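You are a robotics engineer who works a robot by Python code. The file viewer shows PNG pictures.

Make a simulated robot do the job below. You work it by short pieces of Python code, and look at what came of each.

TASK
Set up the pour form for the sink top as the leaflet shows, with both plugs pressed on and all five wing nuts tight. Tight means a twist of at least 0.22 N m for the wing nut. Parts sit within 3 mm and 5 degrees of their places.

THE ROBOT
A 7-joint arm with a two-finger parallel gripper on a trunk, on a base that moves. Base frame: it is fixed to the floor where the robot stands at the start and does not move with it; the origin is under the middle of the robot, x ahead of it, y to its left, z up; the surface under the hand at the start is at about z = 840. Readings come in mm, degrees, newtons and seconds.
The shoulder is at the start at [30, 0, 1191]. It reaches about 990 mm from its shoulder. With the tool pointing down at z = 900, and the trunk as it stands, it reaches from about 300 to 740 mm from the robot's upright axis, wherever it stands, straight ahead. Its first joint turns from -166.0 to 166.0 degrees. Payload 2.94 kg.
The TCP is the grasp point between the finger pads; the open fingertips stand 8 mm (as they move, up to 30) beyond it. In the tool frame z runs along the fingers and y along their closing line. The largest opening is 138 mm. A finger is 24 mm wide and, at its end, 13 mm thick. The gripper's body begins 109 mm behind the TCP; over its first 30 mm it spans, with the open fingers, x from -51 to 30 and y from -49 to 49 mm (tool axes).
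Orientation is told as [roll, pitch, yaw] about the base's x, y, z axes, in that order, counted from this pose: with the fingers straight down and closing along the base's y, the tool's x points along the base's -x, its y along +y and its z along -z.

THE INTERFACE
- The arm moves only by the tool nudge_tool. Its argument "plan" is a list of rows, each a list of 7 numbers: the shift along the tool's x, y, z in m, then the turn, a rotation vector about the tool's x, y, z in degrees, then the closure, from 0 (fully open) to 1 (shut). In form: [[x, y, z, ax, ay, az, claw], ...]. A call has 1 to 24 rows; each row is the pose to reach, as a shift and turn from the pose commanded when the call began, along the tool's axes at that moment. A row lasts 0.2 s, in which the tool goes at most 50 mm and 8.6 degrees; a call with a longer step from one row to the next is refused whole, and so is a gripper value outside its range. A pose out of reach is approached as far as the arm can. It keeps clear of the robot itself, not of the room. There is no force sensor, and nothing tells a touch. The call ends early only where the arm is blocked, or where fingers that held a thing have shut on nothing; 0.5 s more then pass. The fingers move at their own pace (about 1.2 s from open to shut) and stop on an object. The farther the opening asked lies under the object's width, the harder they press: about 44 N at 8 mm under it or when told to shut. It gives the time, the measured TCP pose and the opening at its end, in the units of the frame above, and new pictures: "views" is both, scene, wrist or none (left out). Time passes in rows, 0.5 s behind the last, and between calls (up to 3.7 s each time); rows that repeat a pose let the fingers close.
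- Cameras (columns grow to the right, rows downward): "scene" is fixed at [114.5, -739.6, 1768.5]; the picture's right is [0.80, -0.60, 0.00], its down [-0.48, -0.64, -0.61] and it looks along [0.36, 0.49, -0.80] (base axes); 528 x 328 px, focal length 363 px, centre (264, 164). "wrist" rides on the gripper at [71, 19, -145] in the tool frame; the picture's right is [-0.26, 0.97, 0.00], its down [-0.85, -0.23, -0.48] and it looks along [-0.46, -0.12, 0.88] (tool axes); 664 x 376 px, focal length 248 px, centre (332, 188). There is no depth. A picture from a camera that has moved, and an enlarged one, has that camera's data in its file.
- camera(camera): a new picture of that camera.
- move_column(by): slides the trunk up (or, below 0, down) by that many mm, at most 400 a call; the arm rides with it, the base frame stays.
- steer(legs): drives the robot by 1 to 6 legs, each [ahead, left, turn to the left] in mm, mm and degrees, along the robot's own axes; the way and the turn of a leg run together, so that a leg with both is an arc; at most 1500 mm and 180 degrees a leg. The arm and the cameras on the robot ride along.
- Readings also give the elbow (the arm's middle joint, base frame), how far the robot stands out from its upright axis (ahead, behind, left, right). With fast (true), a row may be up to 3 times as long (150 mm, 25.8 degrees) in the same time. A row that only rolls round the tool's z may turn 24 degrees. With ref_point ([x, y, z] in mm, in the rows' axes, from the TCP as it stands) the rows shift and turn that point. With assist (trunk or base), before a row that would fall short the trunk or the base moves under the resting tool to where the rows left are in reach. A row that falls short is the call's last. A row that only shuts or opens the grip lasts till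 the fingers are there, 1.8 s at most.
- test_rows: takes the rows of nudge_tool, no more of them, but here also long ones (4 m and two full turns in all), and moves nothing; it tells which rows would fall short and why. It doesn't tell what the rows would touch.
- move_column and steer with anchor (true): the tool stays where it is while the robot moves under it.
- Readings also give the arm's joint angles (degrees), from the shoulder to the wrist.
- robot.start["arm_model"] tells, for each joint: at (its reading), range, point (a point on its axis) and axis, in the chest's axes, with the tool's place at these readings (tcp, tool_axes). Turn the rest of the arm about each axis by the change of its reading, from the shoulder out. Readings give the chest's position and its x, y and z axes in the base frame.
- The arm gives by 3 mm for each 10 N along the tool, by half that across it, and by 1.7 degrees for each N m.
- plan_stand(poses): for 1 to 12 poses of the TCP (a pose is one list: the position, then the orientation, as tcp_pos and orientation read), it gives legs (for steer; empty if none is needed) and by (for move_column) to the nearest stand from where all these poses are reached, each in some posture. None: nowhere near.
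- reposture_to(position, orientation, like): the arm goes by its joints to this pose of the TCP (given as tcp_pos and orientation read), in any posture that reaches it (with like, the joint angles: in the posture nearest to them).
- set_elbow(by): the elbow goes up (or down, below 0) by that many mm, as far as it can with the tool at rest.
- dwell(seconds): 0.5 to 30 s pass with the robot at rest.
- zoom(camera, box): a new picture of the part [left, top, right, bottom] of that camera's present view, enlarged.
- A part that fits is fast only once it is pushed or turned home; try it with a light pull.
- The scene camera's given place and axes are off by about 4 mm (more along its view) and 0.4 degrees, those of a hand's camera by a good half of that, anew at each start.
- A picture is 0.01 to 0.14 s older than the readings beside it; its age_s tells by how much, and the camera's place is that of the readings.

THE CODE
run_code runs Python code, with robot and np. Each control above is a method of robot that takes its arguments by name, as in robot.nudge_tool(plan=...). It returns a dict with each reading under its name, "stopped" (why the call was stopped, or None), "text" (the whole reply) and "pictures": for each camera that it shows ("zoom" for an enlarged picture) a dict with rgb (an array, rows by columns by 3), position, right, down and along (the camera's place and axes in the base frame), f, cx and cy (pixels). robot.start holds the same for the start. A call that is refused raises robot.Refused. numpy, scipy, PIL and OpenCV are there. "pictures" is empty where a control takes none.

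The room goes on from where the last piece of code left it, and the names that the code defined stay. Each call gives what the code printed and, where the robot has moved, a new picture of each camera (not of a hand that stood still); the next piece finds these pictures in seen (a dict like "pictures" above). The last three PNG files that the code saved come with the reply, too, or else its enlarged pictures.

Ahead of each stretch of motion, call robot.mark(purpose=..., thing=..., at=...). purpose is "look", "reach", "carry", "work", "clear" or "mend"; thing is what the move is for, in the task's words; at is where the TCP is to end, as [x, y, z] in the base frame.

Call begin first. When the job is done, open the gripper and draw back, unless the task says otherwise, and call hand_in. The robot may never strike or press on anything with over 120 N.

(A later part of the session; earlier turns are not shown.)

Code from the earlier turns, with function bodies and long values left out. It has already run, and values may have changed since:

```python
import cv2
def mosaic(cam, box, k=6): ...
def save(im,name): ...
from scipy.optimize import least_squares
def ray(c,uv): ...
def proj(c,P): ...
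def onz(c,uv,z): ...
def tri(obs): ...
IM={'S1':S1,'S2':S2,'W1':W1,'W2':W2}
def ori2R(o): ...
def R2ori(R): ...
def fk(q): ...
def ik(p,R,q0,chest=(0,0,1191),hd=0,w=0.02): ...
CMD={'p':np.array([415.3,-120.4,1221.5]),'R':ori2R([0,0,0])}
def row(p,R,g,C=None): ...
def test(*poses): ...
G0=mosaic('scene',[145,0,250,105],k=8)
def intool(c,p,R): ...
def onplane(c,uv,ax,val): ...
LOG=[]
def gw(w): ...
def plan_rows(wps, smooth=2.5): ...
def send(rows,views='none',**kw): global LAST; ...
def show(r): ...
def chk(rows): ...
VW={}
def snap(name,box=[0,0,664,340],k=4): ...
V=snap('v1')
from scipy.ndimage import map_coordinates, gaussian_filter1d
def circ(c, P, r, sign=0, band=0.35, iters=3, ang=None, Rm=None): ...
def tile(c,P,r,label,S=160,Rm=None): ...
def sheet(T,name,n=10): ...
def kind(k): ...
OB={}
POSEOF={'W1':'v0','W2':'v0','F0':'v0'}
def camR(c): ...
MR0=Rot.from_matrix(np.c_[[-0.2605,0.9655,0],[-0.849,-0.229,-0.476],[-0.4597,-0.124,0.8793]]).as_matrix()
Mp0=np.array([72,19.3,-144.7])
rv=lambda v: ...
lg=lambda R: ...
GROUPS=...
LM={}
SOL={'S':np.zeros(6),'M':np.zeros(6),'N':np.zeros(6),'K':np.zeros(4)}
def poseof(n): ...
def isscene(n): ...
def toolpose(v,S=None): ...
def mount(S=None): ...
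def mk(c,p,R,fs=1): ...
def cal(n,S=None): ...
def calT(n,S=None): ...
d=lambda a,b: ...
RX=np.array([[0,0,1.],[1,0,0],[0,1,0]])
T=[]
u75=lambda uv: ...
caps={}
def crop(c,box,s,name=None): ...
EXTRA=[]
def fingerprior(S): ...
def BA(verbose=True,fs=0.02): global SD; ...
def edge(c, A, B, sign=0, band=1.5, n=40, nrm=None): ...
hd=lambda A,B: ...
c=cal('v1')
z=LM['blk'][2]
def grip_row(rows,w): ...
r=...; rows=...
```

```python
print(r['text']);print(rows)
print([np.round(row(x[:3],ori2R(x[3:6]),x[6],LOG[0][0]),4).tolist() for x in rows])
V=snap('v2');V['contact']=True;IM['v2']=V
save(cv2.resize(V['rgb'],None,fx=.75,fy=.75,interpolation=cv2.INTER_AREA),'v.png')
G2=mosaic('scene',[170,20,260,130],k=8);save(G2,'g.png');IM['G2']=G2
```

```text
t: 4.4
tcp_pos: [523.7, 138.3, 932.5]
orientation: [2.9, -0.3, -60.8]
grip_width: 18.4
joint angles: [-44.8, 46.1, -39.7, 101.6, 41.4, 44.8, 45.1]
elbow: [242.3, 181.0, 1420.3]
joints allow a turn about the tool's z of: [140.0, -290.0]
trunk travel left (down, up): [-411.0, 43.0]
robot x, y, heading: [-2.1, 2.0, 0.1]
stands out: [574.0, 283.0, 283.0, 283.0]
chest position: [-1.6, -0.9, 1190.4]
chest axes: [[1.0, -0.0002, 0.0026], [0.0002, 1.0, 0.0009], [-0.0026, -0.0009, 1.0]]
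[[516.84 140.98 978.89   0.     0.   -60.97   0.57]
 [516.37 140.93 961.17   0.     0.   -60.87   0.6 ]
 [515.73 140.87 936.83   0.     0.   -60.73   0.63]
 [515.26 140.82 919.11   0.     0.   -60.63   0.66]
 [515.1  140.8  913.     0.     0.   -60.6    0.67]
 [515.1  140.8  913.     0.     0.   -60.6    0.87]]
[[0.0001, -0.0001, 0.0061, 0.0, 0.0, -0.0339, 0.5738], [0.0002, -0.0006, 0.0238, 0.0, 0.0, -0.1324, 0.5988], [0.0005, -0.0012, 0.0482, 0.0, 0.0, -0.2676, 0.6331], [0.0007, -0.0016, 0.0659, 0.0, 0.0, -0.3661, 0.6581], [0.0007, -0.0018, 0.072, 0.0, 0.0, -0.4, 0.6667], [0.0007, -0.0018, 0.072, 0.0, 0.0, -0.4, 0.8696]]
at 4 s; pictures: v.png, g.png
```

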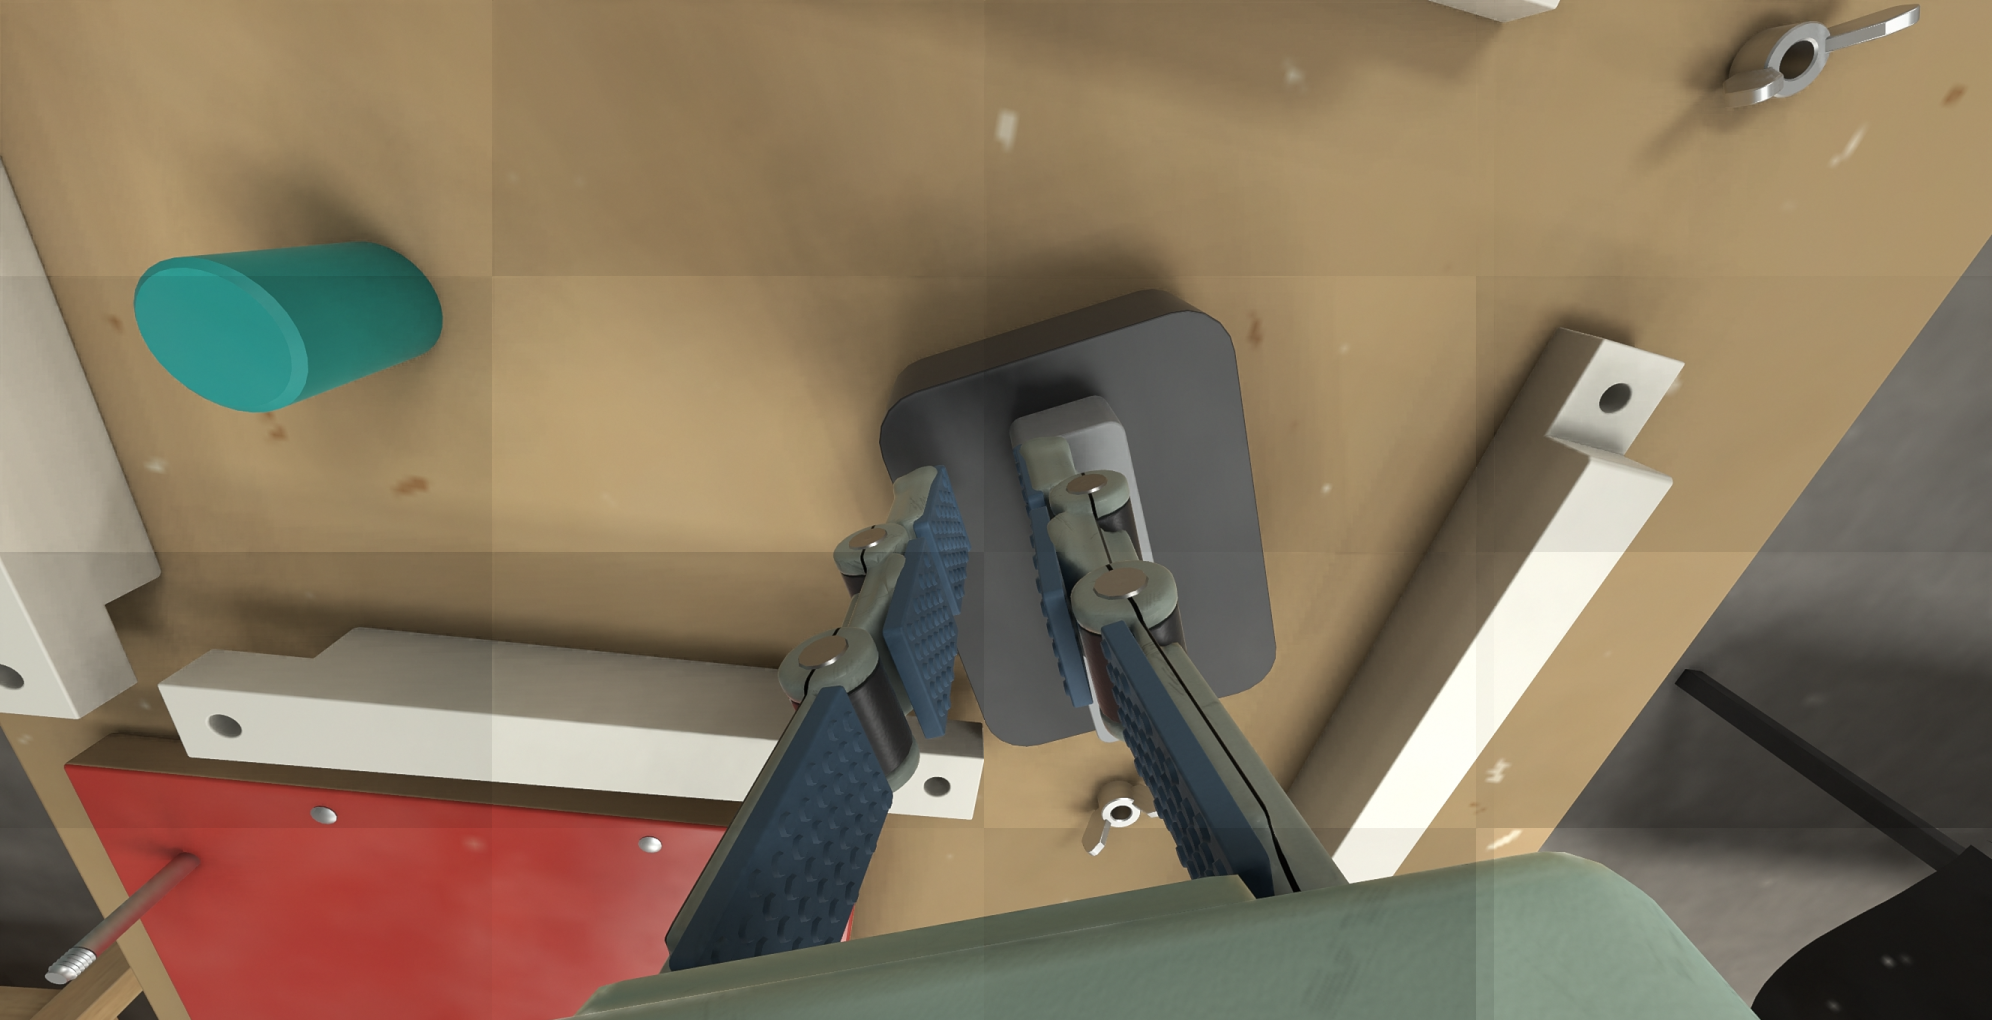

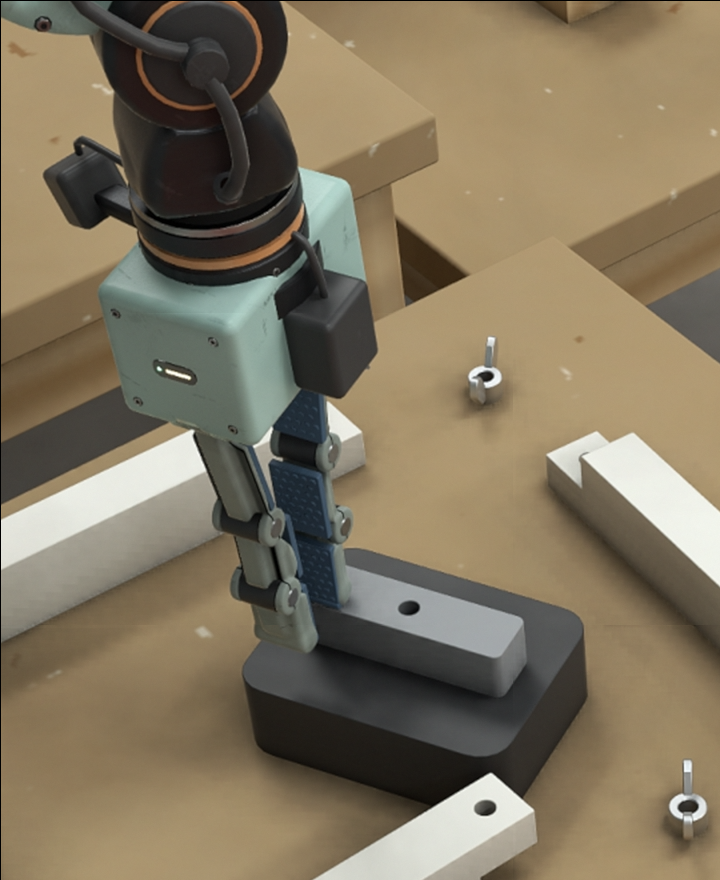

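```python
RAD={'st':3.07,'pinY':2.9,'pinT':4.38,'loc':2.55,'scr':4.4,'nut':4.6,'blk':4.7,'sA':4.7,'sB':4.7,'lA':4.7,'lB':4.7,'yel':11.8,'teal':15.6}
def rad(k): return [v for p,v in RAD.items() if k.startswith(p)][0]
GONE={'blk'}
def auto(n,skip=(),only=None,qmin=0.75,add=True,name='sheet.png'):
    c=cal(n);H,W=c['rgb'].shape[:2];T=[]
    for k in (only or LM):
        if k in GONE or k in skip or k[0]=='@':continue
        P=LM[k]
        if (P-c['position'])@c['along']<50:continue
        u=proj(c,P)
        if not(20<u[0]<W-20 and 20<u[1]<H-20):continue
        r0=rad(k);best=None
        for d in [(0,0),(1.2,0),(-1.2,0),(0,1.2),(0,-1.2)]:
            Q,r_,q=circ(c,P+[*d,0],r0,kind(k)[1],band=0.35 if r0<10 else .08)
            th=np.linspace(0,6.283,24,endpoint=False);D=np.c_[np.cos(th),np.sin(th),0*th]
            sm=lambda rr:map_coordinates(c['gray'],proj(c,Q+rr*D).T[::-1],order=1,mode='nearest')
            con=np.median(kind(k)[1]*(sm(r_+.6)-sm(r_-.6)))
            sc=q-abs(r_-r0)*.5+min(con,40)/100
            if best is None or sc>best[0]:best=(sc,Q,r_,q,con)
        _,Q,r_,q,con=best;ok=q>=qmin and abs(r_-r0)<.35 and con>12 and np.linalg.norm(Q-P)<3.5
        if ok and add:OB[(k,n)]=(proj(c,Q),1.5 if k.startswith('scr') else 1.0 if k[:3] in('nut','yel','tea') else .4)
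        if ok:print(k,(Q-P)[:2],end='; ')
        if ok or con>12:T.append(tile(c,Q,r_,f'{"" if ok else "X "}{k} {r_:.2f} {q:.1f}'))
    print()
    if T:sheet(T,name)
c=cal('G2');P,r_,q=circ(c,onz(c,(409,607.5),902.1),4.65,1);print('block',P,r_,q,P-LM['blk']);BLK=P
for a,b in(((340,618),(490,657)),((360,568),(510,609))):
    A,B,q=edge(c,onz(c,a,902.1),onz(c,b,902.1),band=2.5);dd=(B-A)/np.linalg.norm(B-A);print(hd(A,B),q,np.cross(dd,P-A)[2])
auto('G2',add=False)
auto('v2')
```

```text
block [563.66 116.7  902.1 ] 4.650151192385828 1.0 [ 48.57 -24.37   0.01]
-59.104207166117035 0.725 14.237276367939437
-59.38731127264464 1.0 -13.867274191370274
sA2 [ 0.   -0.01]; 
scr1 [-0.42 -2.32]; scr2 [-1.11 -2.71]; sA1 [-1.02 -2.26]; sA2 [ 0.3  -1.62]; lB2 [ 0.42 -0.57]; nutE [ 0.18 -0.31];
at 4 s; pictures: sheet.png
```

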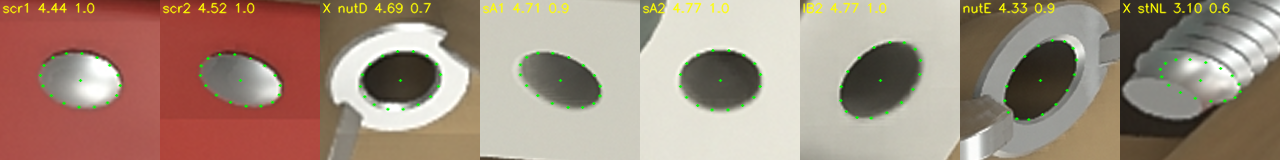

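```python
BA(False)
rows=plan_rows([dict(p=[515.1,140.8,952],v=20),dict(p=[563.7,116.6,950],o=[0,0,-59.3],g=gw(62),v=25)],smooth=1.5)
robot.mark(purpose='mend',thing='sink block',at=[563.7,116.6,950])
r=send(rows)
V=snap('v3');IM['v3']=V
auto('v3');BA(False)
c=cal('v3');print(circ(c,BLK,4.7,1),toolpose('v3')[0])
save(cv2.resize(V['rgb'],None,fx=.5,fy=.5,interpolation=cv2.INTER_AREA),'v.png')
```

```text
rms 0.25 outliers []
S [ 0.71  3.73 -0.53 -0.16  0.11  0.17] +- [1.34 1.28 1.47 0.04 0.04 0.08]
M [-0.01  1.3  -0.46  0.11  0.18  0.12] +- [0.43 0.29 0.92 0.07 0.08 0.07]
v2 [-0.08  0.39 -0.45  0.01 -0.06 -0.06] +- [0.27 0.28 0.28 0.08 0.07 0.06]
t 6.1 tcp [564.3, 116.7, 949.8] [-0.2, 0.1, -59.6] err [ 0.6  0.1 -0.2] [-0.02  0.22 -0.3 ] grip 62.2 q [-39.5, 49.5, -40.4, 90.5, 37.3, 54.4, 46.0] chest [0.1, 1.0, 1190.5] base [-2.1, 2.1, 0.1]
pinY [0.43 0.89]; scr1 [0.35 0.04]; scr2 [0.53 0.16]; nutD [ 0.25 -0.34]; sA1 [0.79 0.11]; lB2 [ 0.41 -0.83]; 
rms 0.27 outliers []
S [ 0.39  3.82 -0.3  -0.17  0.11  0.13] +- [1.3  1.23 1.45 0.04 0.04 0.08]
M [ 0.1   1.4  -0.4   0.13  0.16  0.14] +- [0.41 0.28 0.92 0.06 0.07 0.07]
v3 [-0.33  0.44  0.22 -0.04 -0.    0.06] +- [0.27 0.24 0.24 0.07 0.07 0.06]
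(array([564.67, 117.94, 902.1 ]), np.float64(4.980046457739912), 0.2222222222222222) [563.97 117.14 950.02]
at 6 s; pictures: scene, wrist, sheet.png, v.png
```

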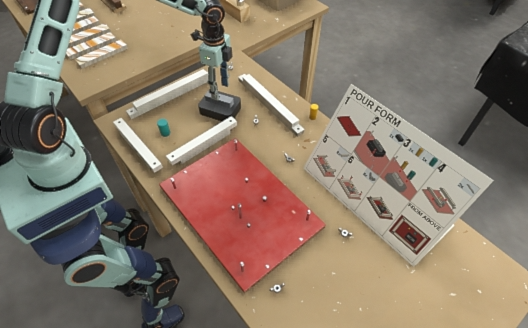

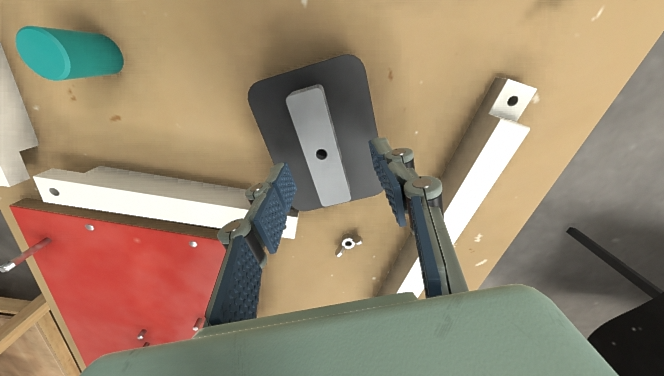

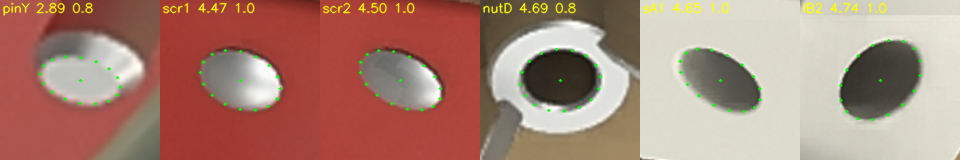

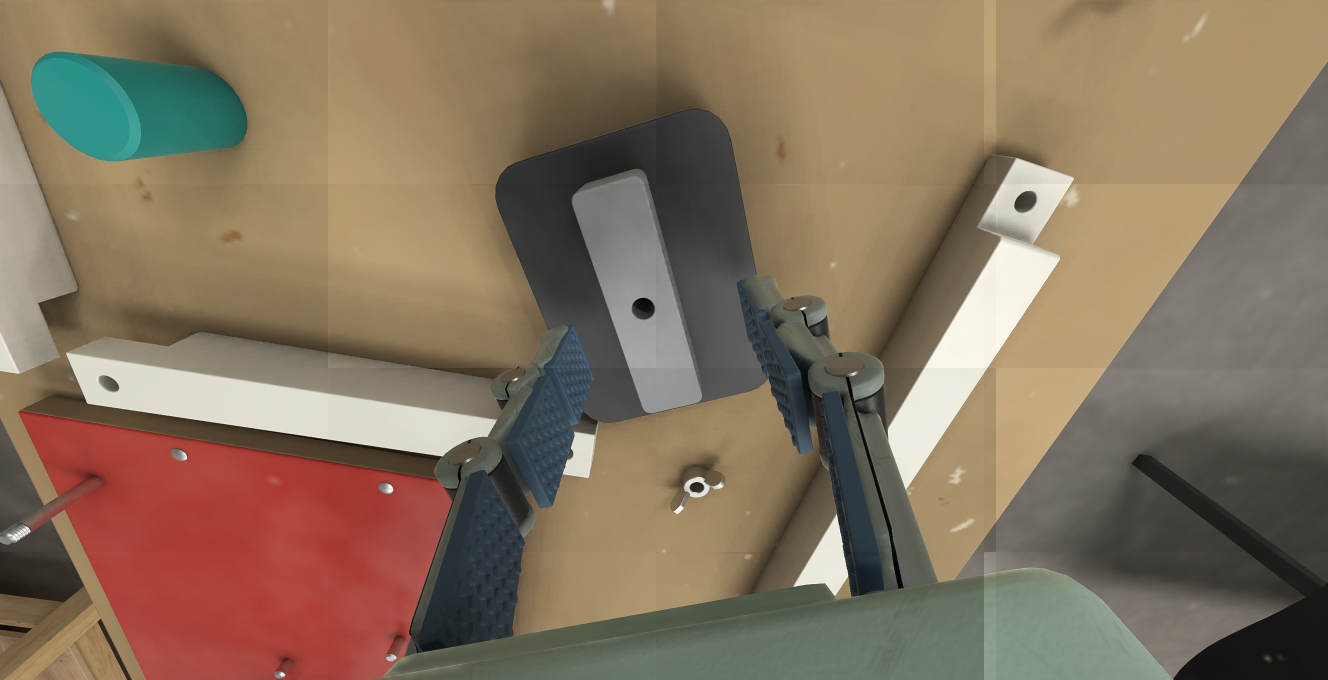

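```python
u50=lambda uv:(np.array(uv)+.5)*2-.5
c=cal('v3');BLK,r_,q=circ(c,onz(c,u50((643,308)),LM['blk'][2]),4.7,1);print(BLK,r_,q)
for a,b in(((576,213),(640,400)),((651,193),(700,388))):
    A,B,q=edge(c,onz(c,u50(a),BLK[2]),onz(c,u50(b),BLK[2]));dd=(B-A)/np.linalg.norm(B-A);print(hd(A,B),q,np.cross(dd,BLK-A)[2])
```

```text
[555.32 117.53 902.6 ] 4.675061912277927 1.0
-59.36750724307463 1.0 13.901847866888088
-59.50506542569571 0.75 -13.882484026953005
at 6 s; pictures: none, as the robot has not moved
```

```python
rows=grip_row(plan_rows([dict(p=[555.1,117.1,936],o=[0,0,-59.3],v=18),dict(p=[555.1,117.1,913.5],v=15)],smooth=2),18)
robot.mark(purpose='reach',thing='sink block',at=[555.1,117.1,913.5])
r=send(rows)
```

```text
t 8.3 tcp [555.5, 116.2, 912.8] [-0.1, 0.0, -59.6] err [ 0.4 -0.9 -0.7] [-0.05  0.09 -0.3 ] grip 28.0 q [-38.6, 51.7, -38.0, 92.9, 39.3, 49.6, 44.3] chest [0.1, 1.0, 1190.5] base [-2.1, 2.1, 0.1]
at 8 s; pictures: scene, wrist
```

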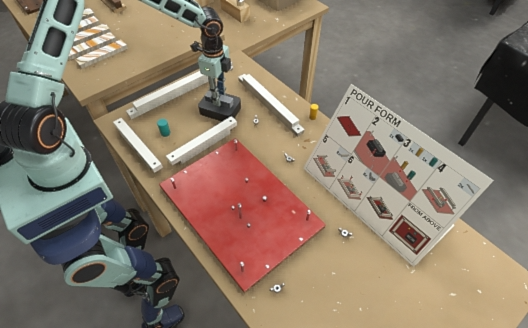

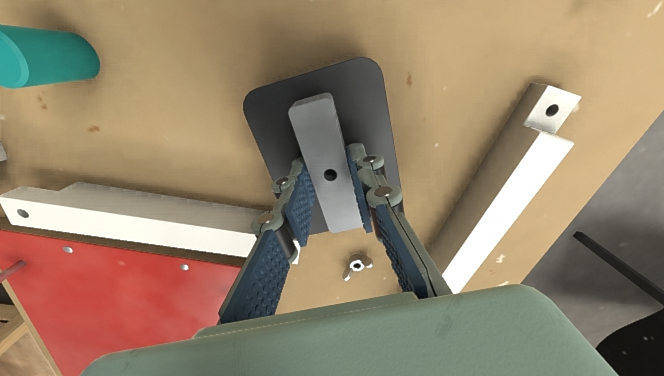

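```python
def look(n,contact=False,skip=(),show_=True,**kw):
    V=snap(n,**kw);V['contact']=contact;IM[n]=V;auto(n,skip=skip);BA(False)
    if show_:save(cv2.resize(V['rgb'],None,fx=.5,fy=.5,interpolation=cv2.INTER_AREA),'v.png')
    p,R=toolpose(n);print('tool',p,R2ori(R),'minus cmd',p-CMD['p'],lg(R@CMD['R'].T));return cal(n)
OB.pop(('pinY','v3'),None)
c=look('v4',True,show_=False)
P,r_,q=circ(c,BLK,4.7,1);p,R=toolpose('v4');BLKt=R.T@(P-p);print(P,r_,q,'in tool',BLKt)
rows=plan_rows([dict(dp=[0,0,70],v=30),dict(p=[520,30,1025],o=[0,0,-66],v=42),dict(p=[360.2,-297.0,1016],o=[0,0,-86.84],v=42)],smooth=3)
print(chk(rows))
robot.mark(purpose='carry',thing='sink block',at=[360.2,-297.2,931])
r=send(rows)
c=look('v5',True)
```

```text
scr1 [0.11 1.19]; scr2 [0.72 1.44]; sA1 [1.09 1.32]; lB2 [-0.64 -0.34]; 
rms 0.3 outliers []
S [-0.01  3.38 -0.11 -0.17  0.12  0.13] +- [1.29 1.2  1.46 0.04 0.04 0.07]
M [ 0.13  1.41 -0.43  0.12  0.19  0.13] +- [0.42 0.27 0.92 0.06 0.08 0.07]
v4 [-0.01  0.08  0.66  0.02  0.01  0.07] +- [0.27 0.22 0.23 0.08 0.07 0.05]
tool [555.49 116.28 913.46] [ -0.1    0.03 -59.53] minus cmd [ 0.39 -0.82 -0.04] [-0.03  0.1  -0.23]
[554.59 117.39 902.6 ] 4.731143569973911 0.9027777777777778 in tool [ 1.4  -0.19 10.86]
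(17, 'every row is in reach')
t 12.1 tcp [361.4, -296.9, 1016.3] [-0.2, 0.0, -86.8] err [1.2 0.1 0.3] [-0.01  0.2   0.04] grip 28.0 q [-1.1, 34.2, -54.7, 111.4, 34.9, 52.9, 15.6] chest [0.8, -0.2, 1191.2] base [-2.1, 2.1, 0.1]
stFR [-0.11  1.3 ]; pinY [-0.26  1.38]; pinT [-0.23  1.3 ]; scr3 [-0.04  1.43]; nutA [-0.01  1.24]; 
rms 0.31 outliers []
S [-0.11  4.67 -0.81 -0.17  0.12  0.08] +- [0.94 0.91 1.36 0.04 0.04 0.05]
M [ 0.03  1.52 -0.41  0.14  0.17  0.18] +- [0.38 0.23 0.92 0.06 0.07 0.06]
v5 [ 0.18 -0.44 -0.05 -0.03  0.01 -0.05] +- [0.32 0.32 0.29 0.08 0.08 0.06]
tool [ 361.58 -297.34 1016.25] [ -0.21  -0.03 -86.85] minus cmd [ 1.38 -0.34  0.25] [-0.04  0.21 -0.01]
at 12 s; pictures: scene, wrist, sheet.png, v.png
```

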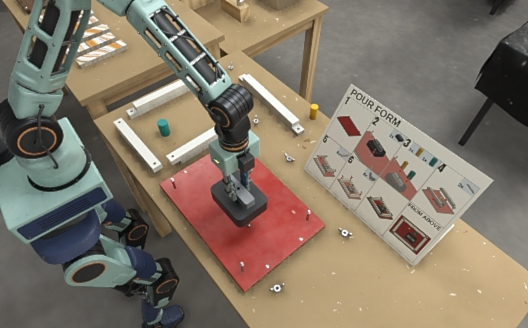

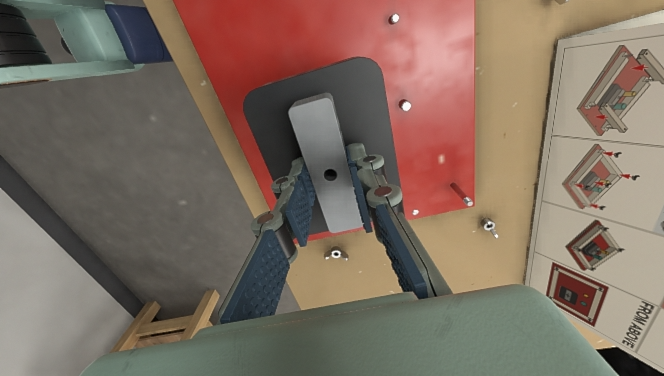

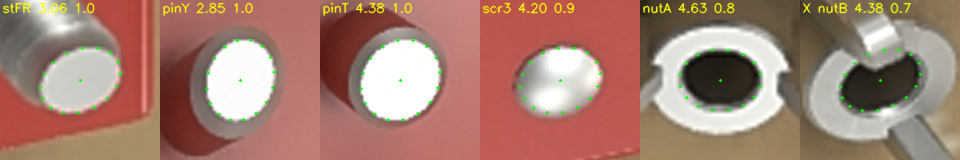

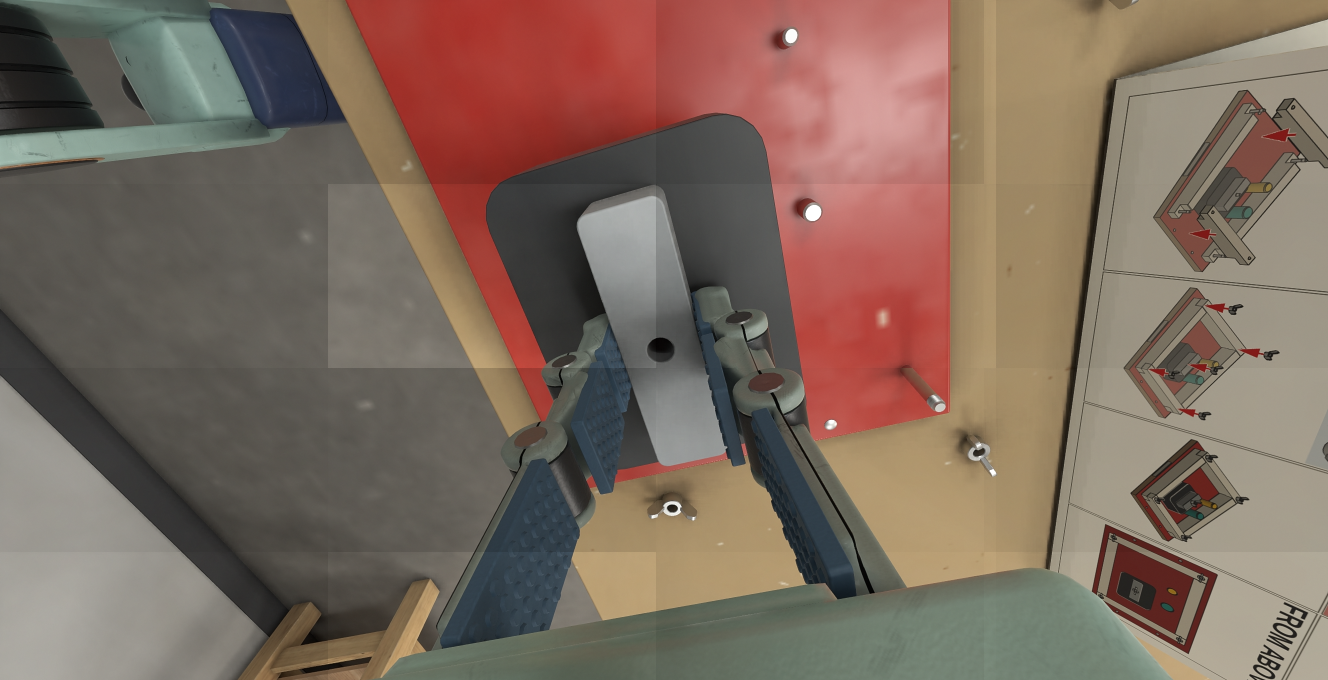

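```python
c=cal('v4');P,r_,q=circ(c,[*BLK[:2],LM['blk'][2]],4.7,1);p,R=toolpose('v4');BLKt=R.T@(P-p);print('in tool at grasp',BLKt,r_); up_t=R.T@[0,0,1]
c=cal('v5');p,R=toolpose('v5');P,r_,q=circ(c,p+R@BLKt,4.7,1);print(P,r_,q,'in tool',R.T@(P-p))
bot=P-64*(R@up_t);print('bottom',bot,'stud',LM['stC'],'d',LM['stC']-bot)
for s in(1,-1):
    A,B,q=edge(c,P+R@[45,s*13.9,0],P+R@[-45,s*13.9,0]);print(hd(A,B),q,R.T@(A-p),R.T@(B-p))
for s in(1,-1):
    A,B,q=edge(c,P+R@[45,s*46,24],P+R@[-45 if s>0 else 5,s*46,24],band=5);print(hd(A,B),q,R.T@(A-p),R.T@(B-p))
print(hd(LM['locL'],LM['locR']),LM['scr1'],LM['lA1'])
```

```text
in tool at grasp [ 1.19 -0.19 10.95] 4.737233548788
[ 361.25 -296.13 1005.3 ] 4.707283974310883 0.9444444444444444 in tool [ 1.23 -0.22 10.95]
bottom [ 361.14 -296.2   941.3 ] stud [ 360.   -296.61  930.82] d [ -1.14  -0.41 -10.48]
-88.44058022169258 0.425 [46.23 14.82 10.94] [-43.77  12.33  10.95]
-86.74643288356795 0.975 [ 46.23 -14.16  10.95] [-43.77 -13.99  10.95]
-86.86836144241 0.925 [46.23 49.79 34.93] [-43.77  49.76  34.93]
-86.80574618468046 1.0 [ 46.23 -49.99  34.96] [  6.23 -49.96  34.96]
-86.93354522498598 [432.05 -55.63 858.28] [290.88 282.1  858.43]
at 12 s; pictures: none, as the robot has not moved
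```

```python
xy=CMD['p'][:2]+[-1.1,-0.4]
robot.mark(purpose='carry',thing='sink block',at=[*xy,930.5])
r=send(plan_rows([dict(p=[*xy,1010],v=8),dict(p=[*xy,995],v=7)],smooth=1))
if r['tcp_pos'][2]-CMD['p'][2]<2.5:
    r=send(plan_rows([dict(p=[*xy,950],v=18),dict(p=[*xy,930.3],v=7)],smooth=1.5))
    c=look('v6',True)
    p,R=toolpose('v6');P,r_,q=circ(c,p+R@BLKt,4.7,1);print(P,r_,q,p+R@BLKt)
```

```text
t 13.2 tcp [360.8, -298.7, 993.3] [-0.2, 0.0, -86.8] err [ 1.7 -1.3 -1.7] [-0.01  0.2   0.04] grip 28.0 q [0.7, 36.0, -52.4, 112.5, 37.1, 50.2, 13.8] chest [0.8, -0.3, 1191.2] base [-2.1, 2.1, 0.1]
t 14.8 tcp [359.9, -296.3, 931.9] [-0.1, -0.1, -86.8] err [0.8 1.1 1.6] [-0.11  0.09  0.04] grip 28.0 q [5.2, 42.3, -46.3, 113.9, 44.7, 43.5, 8.2] chest [0.4, 0.0, 1191.1] base [-2.1, 2.1, 0.1]
stFR [0.09 1.88]; stC [0.29 1.47]; pinT [0.07 1.45]; scr3 [0.27 1.79]; scr4 [0.46 1.75]; nutA [0.71 1.62]; 
rms 0.34 outliers []
S [ 0.07  5.19 -1.3  -0.17  0.11  0.08] +- [0.82 0.8  1.32 0.04 0.04 0.04]
M [-0.15  1.5  -0.45  0.13  0.18  0.19] +- [0.34 0.21 0.92 0.05 0.06 0.05]
v6 [-0.15 -0.86  0.41  0.02 -0.01 -0.07] +- [0.26 0.27 0.26 0.07 0.07 0.05]
tool [ 359.75 -297.16  932.31] [ -0.09  -0.08 -86.87] minus cmd [0.65 0.24 2.01] [-0.09  0.09 -0.03]
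[ 359.59 -296.2   921.37] 4.945150619821493 0.6944444444444444 [ 359.48 -296.    921.37]
at 15 s; pictures: scene, wrist, sheet.png, v.png
```

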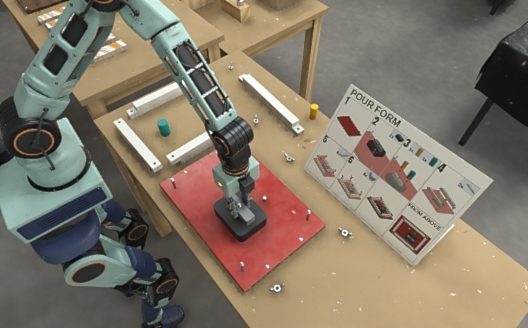

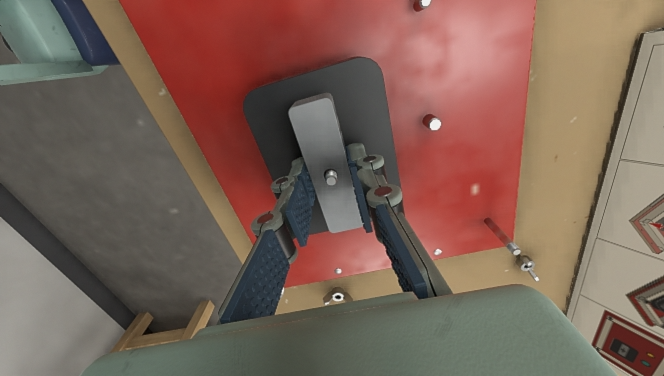

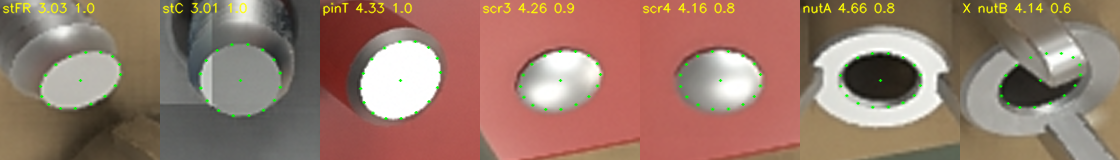

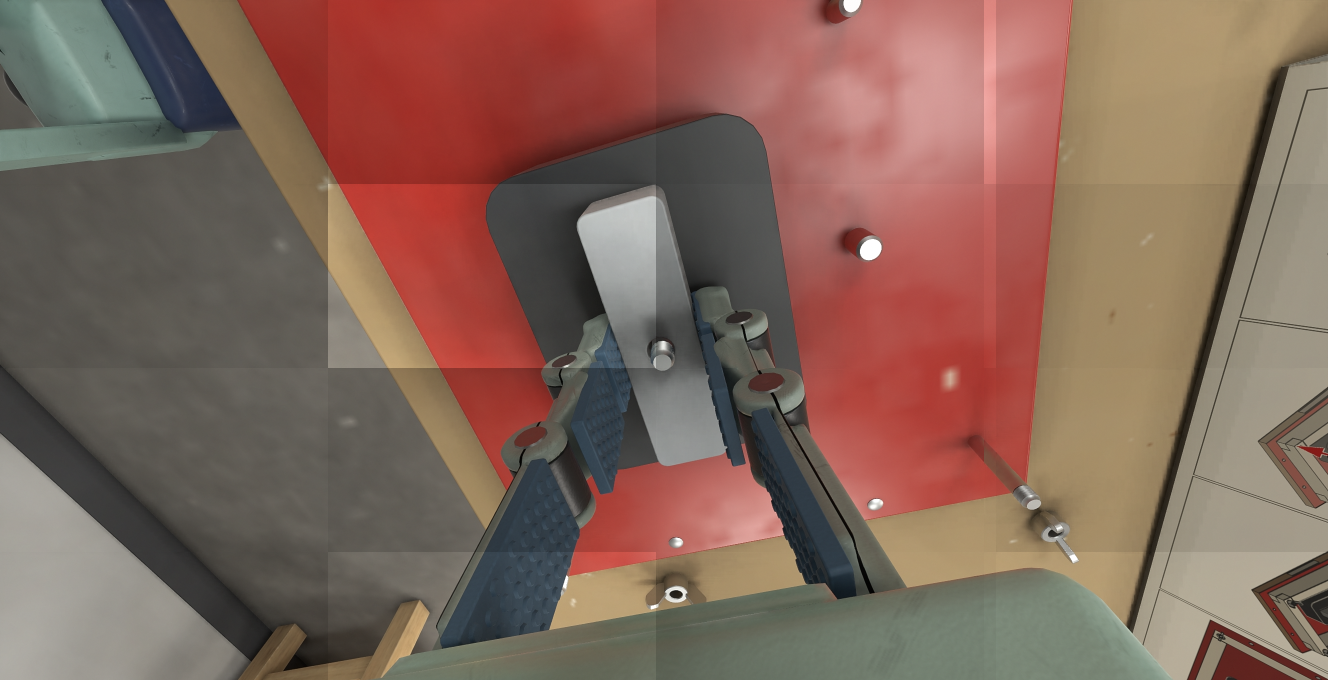

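```python
def cur(): return np.r_[CMD['p'],CMD['o'],CMD['g']]
def release(w,wps,smooth=1.5):
    x=cur();x[6]=gw(w);g0=CMD['g'];CMD['g']=gw(w);rows=np.vstack([x,plan_rows(wps,smooth)]);CMD['g']=g0;return rows
print(LM['yel'],LM['teal'])
oY=[0,-20,-8];RY=ori2R(oY);pY=LM['yel']-[0,0,14]-16*RY[:,2];print(pY)
robot.mark(purpose='clear',thing='sink block',at=list(CMD['p']+[0,0,50]))
r=send(release(56,[dict(dp=[0,0,50],v=35)]))
rows=plan_rows([dict(p=[700,-130,985],o=oY),dict(p=pY-45*RY[:,2],v=35)],smooth=2.5)
print(chk(rows))
robot.mark(purpose='reach',thing='yellow plug',at=list(pY))
r=send(rows)
c=look('v7')
```

```text
[ 796.6  -110.46  894.53] [343.49 134.88 894.83]
[ 791.18 -109.69  895.56]
t 16.4 tcp [358.9, -297.2, 980.8] [-0.1, -0.1, -86.8] err [-0.2  0.2  0.5] [-0.11  0.09  0.04] grip 55.6 q [1.7, 37.2, -51.2, 113.3, 38.9, 48.4, 12.3] chest [0.4, -0.1, 1191.0] base [-2.1, 2.1, 0.1]
(16, 'every row is in reach')
t 20.0 tcp [775.7, -107.5, 938.0] [-0.2, -19.9, -8.1] err [-0.24  0.05  0.15] [-0.17  0.13 -0.17] grip 55.6 q [-3.5, 65.2, -26.5, 54.8, 32.0, 45.6, -15.2] chest [0.5, -0.1, 1191.0] base [-2.1, 2.1, 0.1]
lB1 [0.25 0.06]; yel [0.43 0.11]; 
rms 0.34 outliers []
S [ 0.12  5.2  -1.15 -0.17  0.11  0.09] +- [0.79 0.79 1.16 0.04 0.04 0.04]
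M [-0.05  1.53 -0.6   0.14  0.18  0.19] +- [0.31 0.2  0.82 0.05 0.06 0.05]
v7 [-0.03  0.04  0.   -0.02  0.01 -0.05] +- [0.3  0.28 0.32 0.09 0.09 0.09]
tool [ 775.67 -107.46  938.  ] [ -0.22 -19.89  -8.15] minus cmd [-0.27  0.09  0.15] [-0.19  0.13 -0.22]
at 20 s; pictures: scene, wrist, sheet.png, v.png
```

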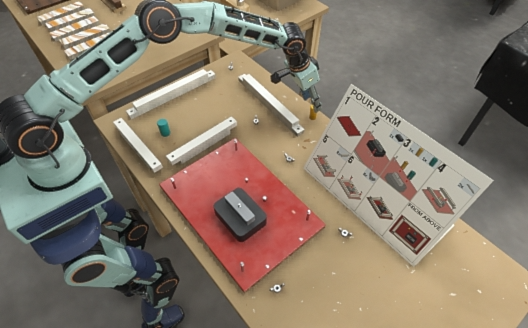

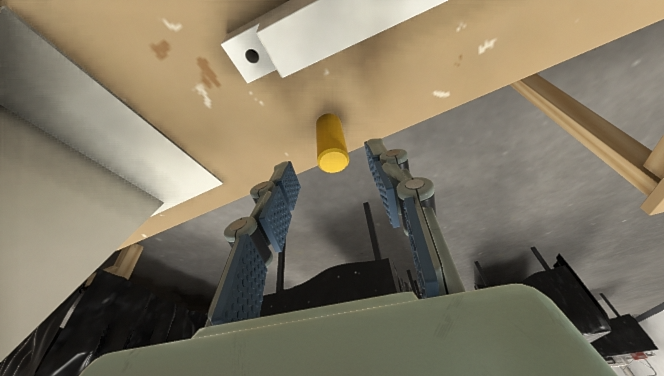

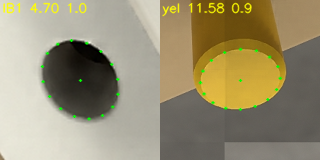

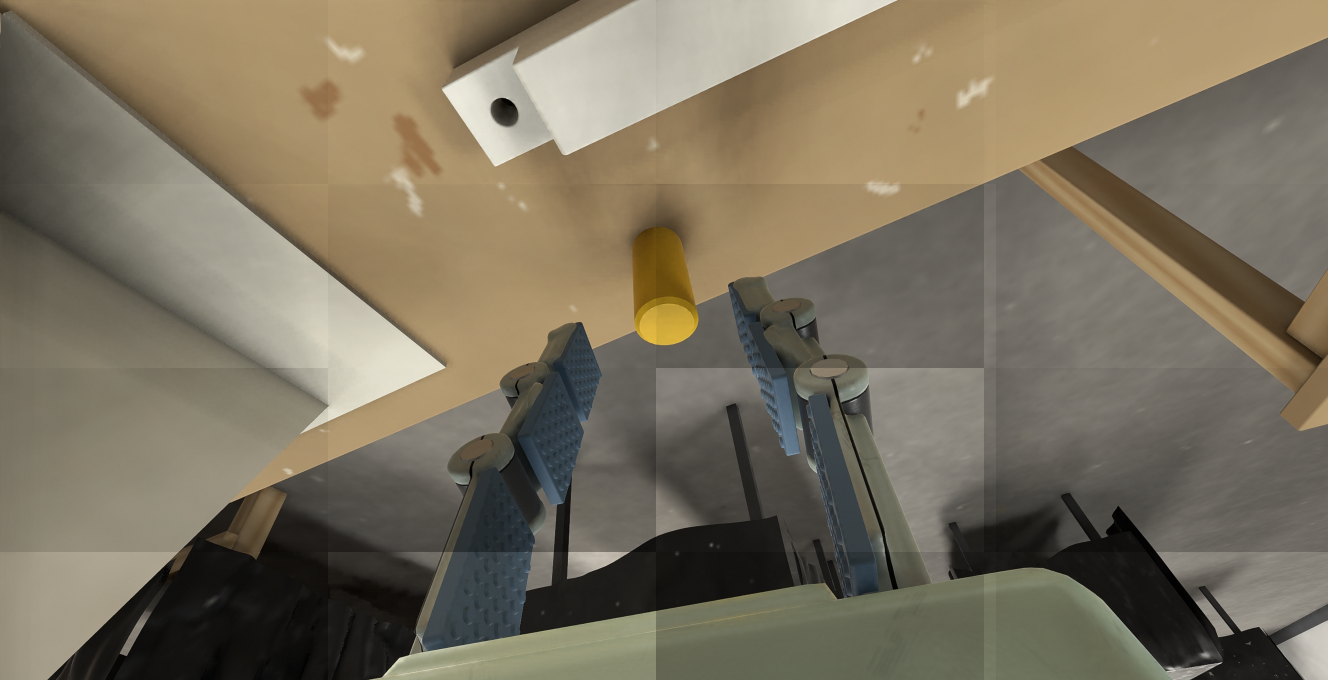

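```python
def zoomc(n,pose,cx,cy,k,cam='wrist'):
    W,H=(664,376) if cam=='wrist' else (528,328)
    z=dict(robot.zoom(camera=cam,box=[cx-W/k/2,cy-H/k/2,cx+W/k/2,cy+H/k/2])['pictures']['zoom']);IM[n]=z
    if pose:POSEOF[n]=pose
    return cal(n)
def szoom(n,P,k=6):
    b=dict(cal('S1'));b.update(f=363.1,cx=264.,cy=164.);u=proj(b,P)+.5;return zoomc(n,None,u[0],u[1],k,'scene')
pY=LM['yel']-[0,0,14]-16*RY[:,2]
rows=grip_row(plan_rows([dict(p=pY,v=17)],smooth=2),16)
robot.mark(purpose='reach',thing='yellow plug',at=list(pY))
r=send(rows);GONE.add('yel')
c=look('v8',True,show_=False)
c=zoomc('v8z','v8',332,160,3.5);s=szoom('G8',LM['yel']-[0,0,25])
save(np.vstack([c['rgb'],cv2.resize(s['rgb'],(664,412))]),'c.png')
```

```text
t 22.2 tcp [791.8, -109.9, 895.3] [-0.2, -19.9, -8.1] err [ 0.49 -0.39 -0.46] [-0.17  0.13 -0.17] grip 26.0 q [-1.8, 72.4, -25.8, 47.0, 32.0, 45.6, -13.3] chest [0.5, -0.1, 1191.0] base [-2.1, 2.1, 0.1]
lB1 [ 0.42 -0.94]; 
rms 0.36 outliers []
S [-0.03  5.16 -0.68 -0.17  0.11  0.09] +- [0.78 0.79 1.11 0.04 0.04 0.04]
M [ 0.01  1.59 -0.88  0.14  0.17  0.2 ] +- [0.31 0.2  0.8  0.05 0.06 0.05]
v8 [-0.14  0.56 -0.12  0.01  0.01 -0.1 ] +- [0.25 0.27 0.35 0.09 0.09 0.09]
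tool [ 791.66 -109.34  895.18] [ -0.19 -19.89  -8.2 ] minus cmd [ 0.36  0.17 -0.58] [-0.16  0.13 -0.27]
at 22 s; pictures: scene, wrist, sheet.png, c.png
```

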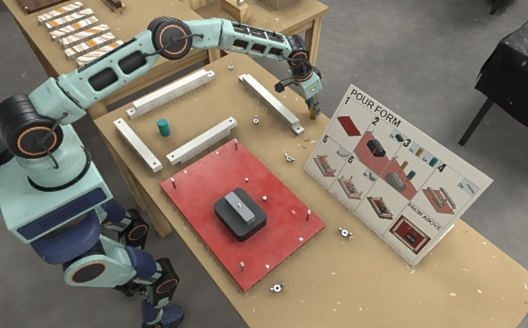

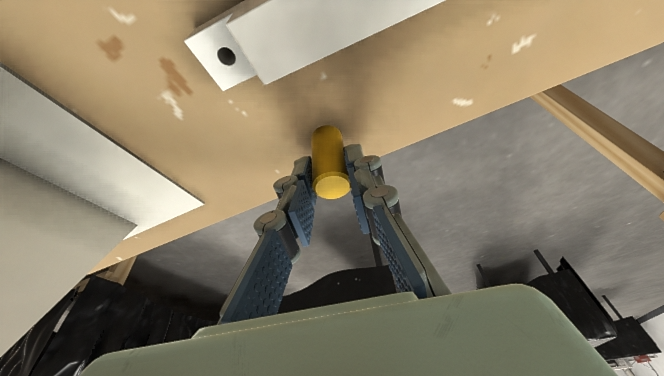

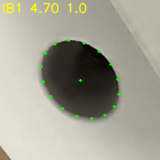

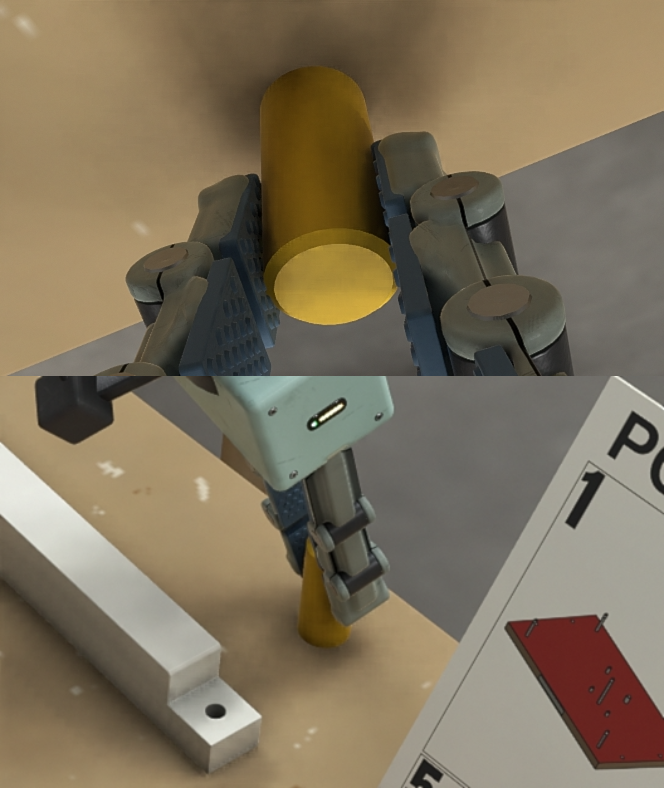

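```python
c=cal('v8z');p,R=toolpose('v8');TZ=LM['lB1'][2]-20;print('table',TZ,LM['yel'])
P,r_,q=circ(c,LM['yel'],11.6,-1,band=.08);print(P,r_,q);Yt=R.T@(P-p);Yup=R.T@[0,0,1];print(Yt,Yup)
def chroma(c,kind_):
    d=dict(c);x=c['rgb'].astype(np.float32)+4
    d['gray']=255*({'y':(x[...,1]-x[...,2])/(x[...,1]+x[...,2]),'t':(x[...,1]-x[...,0])/(x[...,1]+x[...,0])}[kind_]);return d
for n,a in(('v8z',np.linspace(110,230,50)),('G8',np.linspace(150,290,50))):
    print(n,circ(chroma(cal(n),'y'),[P[0],P[1],TZ+.5],13,-1,band=.15,ang=a))
tgt=LM['pinY']+[0,0,9+56]-RY@Yt;print(tgt)
rows=plan_rows([dict(dp=[-10,0,70],v=30),dict(p=[700,-140,985]),dict(p=tgt+[15,5,30]),dict(p=tgt,v=20)],smooth=2.5)
print(chk(rows))
robot.mark(purpose='carry',thing='yellow plug',at=list(tgt-[0,0,9]))
r=send(rows)
c=look('v9',True)
c=zoomc('v9z','v9',332,140,3);s=szoom('G9',LM['pinY']+[0,0,25])
save(np.vstack([c['rgb'],cv2.resize(s['rgb'],(664,412))]),'c.png')
```

```text
table 839.0018417591975 [ 796.8  -110.34  895.05]
[ 796.56 -110.21  895.05] 11.519567483070293 0.9166666666666666
[-4.63 -0.16  1.82] [-0.34 -0.   -0.94]
v8z (array([ 795.89, -110.2 ,  839.5 ]), np.float64(12.11865121194853), 0.98)
G8 (array([ 796.08, -110.3 ,  839.5 ]), np.float64(12.021169211617726), 0.98)
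[ 438.38 -205.96  939.53]
(15, 'every row is in reach')
t 25.6 tcp [438.9, -205.4, 938.8] [-0.2, -19.9, -8.1] err [ 0.52  0.56 -0.73] [-0.17  0.13 -0.17] grip 26.0 q [30.5, 26.4, -0.7, 128.4, 49.8, 10.2, -70.9] chest [0.6, -0.1, 1190.9] base [-2.1, 2.1, 0.1]
stFL [-0.95 -1.21]; stFR [-0.8   1.31]; stC [0.22 0.4 ]; pinT [-0.28  0.12]; scr1 [-0.27 -1.11]; scr3 [-0.25  0.6 ]; sA2 [-1.21 -1.75]; lB1 [-2.16 -0.69]; 
rms 0.4 outliers []
S [ 0.22  5.04 -0.3  -0.17  0.11  0.1 ] +- [0.75 0.73 1.07 0.04 0.04 0.04]
M [ 0.03  1.59 -1.25  0.14  0.14  0.19] +- [0.29 0.19 0.74 0.05 0.05 0.04]
v9 [-0.24  0.47  0.94  0.01 -0.01 -0.04] +- [0.24 0.2  0.2  0.05 0.06 0.05]
tool [ 438.66 -204.93  939.74] [ -0.19 -19.91  -8.14] minus cmd [0.28 1.03 0.21] [-0.16  0.12 -0.21]
at 26 s; pictures: scene, wrist, sheet.png, v.png, c.png
```

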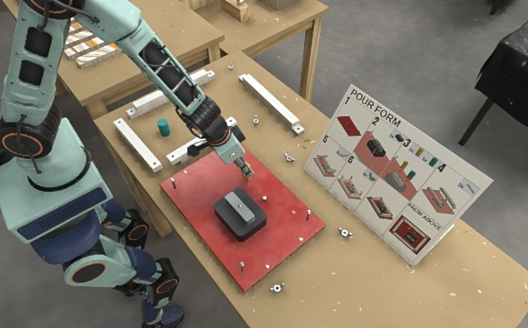

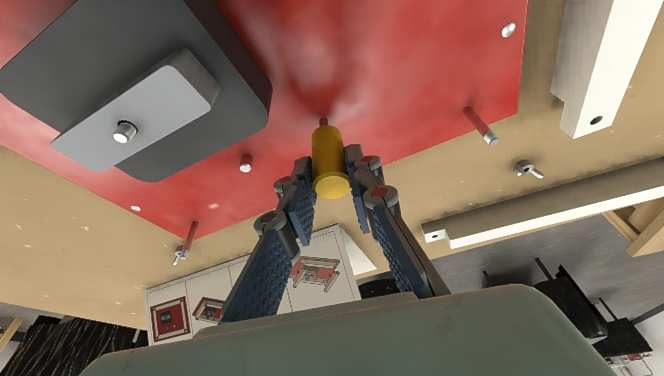

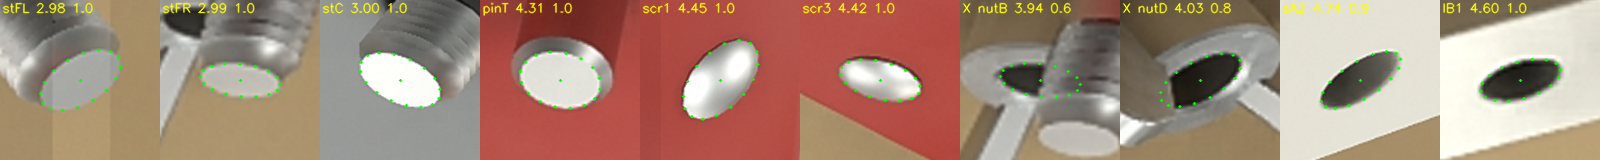

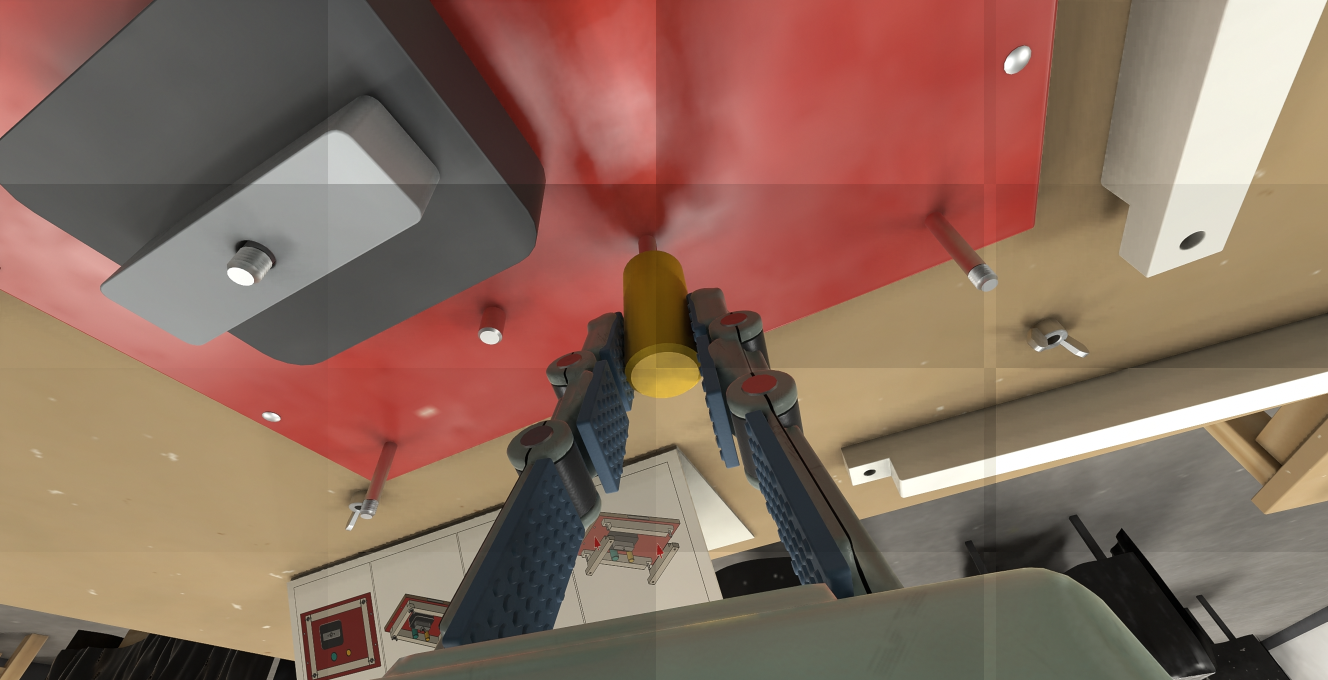

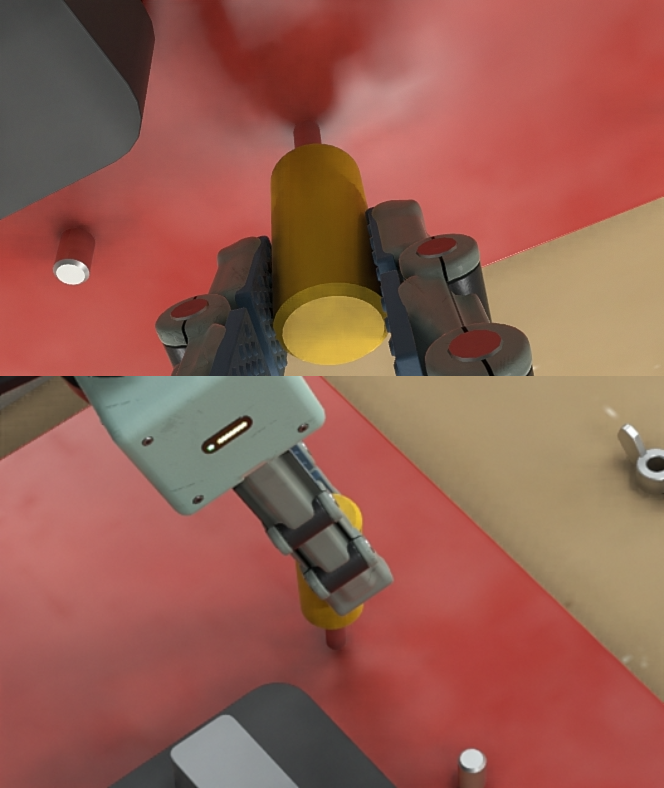

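```python
TZ=LM['lB1'][2]-20
p8,R8=toolpose('v8');P,r_,q=circ(cal('v8z'),[*LM['yel'][:2],TZ+56],11.5,-1,band=.08);Yt=R8.T@(P-p8);Yup=R8.T@[0,0,1];print('top8',Yt,r_,q)
b8=[circ(chroma(cal(n),'y'),P-[0,0,55.5],12.2,-1,band=.15,ang=a) for n,a in(('v8z',np.linspace(110,230,50)),('G8',np.linspace(165,290,50)))]
print([(b[0]-P,round(b[1],2),b[2]) for b in b8])
p,R=toolpose('v9');P,r_,q=circ(cal('v9z'),p+R@Yt,11.5,-1,band=.08);print('top9',R.T@(P-p),r_,q,P)
b9=[circ(chroma(cal(n),'y'),P-[0,0,55.5],12.2,-1,band=.15,ang=a) for n,a in(('v9z',np.linspace(110,230,50)),('G9',np.linspace(165,310,50)))]
print([(b[0]-P,round(b[1],2),b[2]) for b in b9])
print('up',R@Yup,'pin',LM['pinY'],'d',LM['pinY']-(P-56*R@Yup))
c=chroma(cal('v9z'),'y');v=P-c['position'];v[2]=0;v/=np.linalg.norm(v);m=np.array([-v[1],v[0],0])
for s in(1,-1):
    A,B,q=edge(c,P+s*13*m-[0,0,30],P+s*13*m-[0,0,52],-1,nrm=s*m);print((A-P)@m,(B-P)@m,q)
```

```text
top8 [-4.79 -0.18  1.64] 11.540023162815958 0.9166666666666666
[(array([ -0.71,   0.03, -55.5 ]), np.float64(12.15), 0.96), (array([ -0.66,  -0.13, -55.5 ]), np.float64(11.95), 0.96)]
top9 [-4.79 -0.2   1.64] 11.519908685029094 0.8888888888888888 [ 443.64 -205.85  939.84]
[(array([ -0.42,   0.03, -55.5 ]), np.float64(12.31), 0.98), (array([ -0.35,  -0.14, -55.5 ]), np.float64(12.18), 0.92)]
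up [-0. -0.  1.] pin [ 443.36 -206.9   874.69] d [-0.29 -1.05 -9.14]
11.549958287930215 12.625548694947913 0.725
-13.013555125909702 -12.638796703387577 0.9
at 26 s; pictures: none, as the robot has not moved
```

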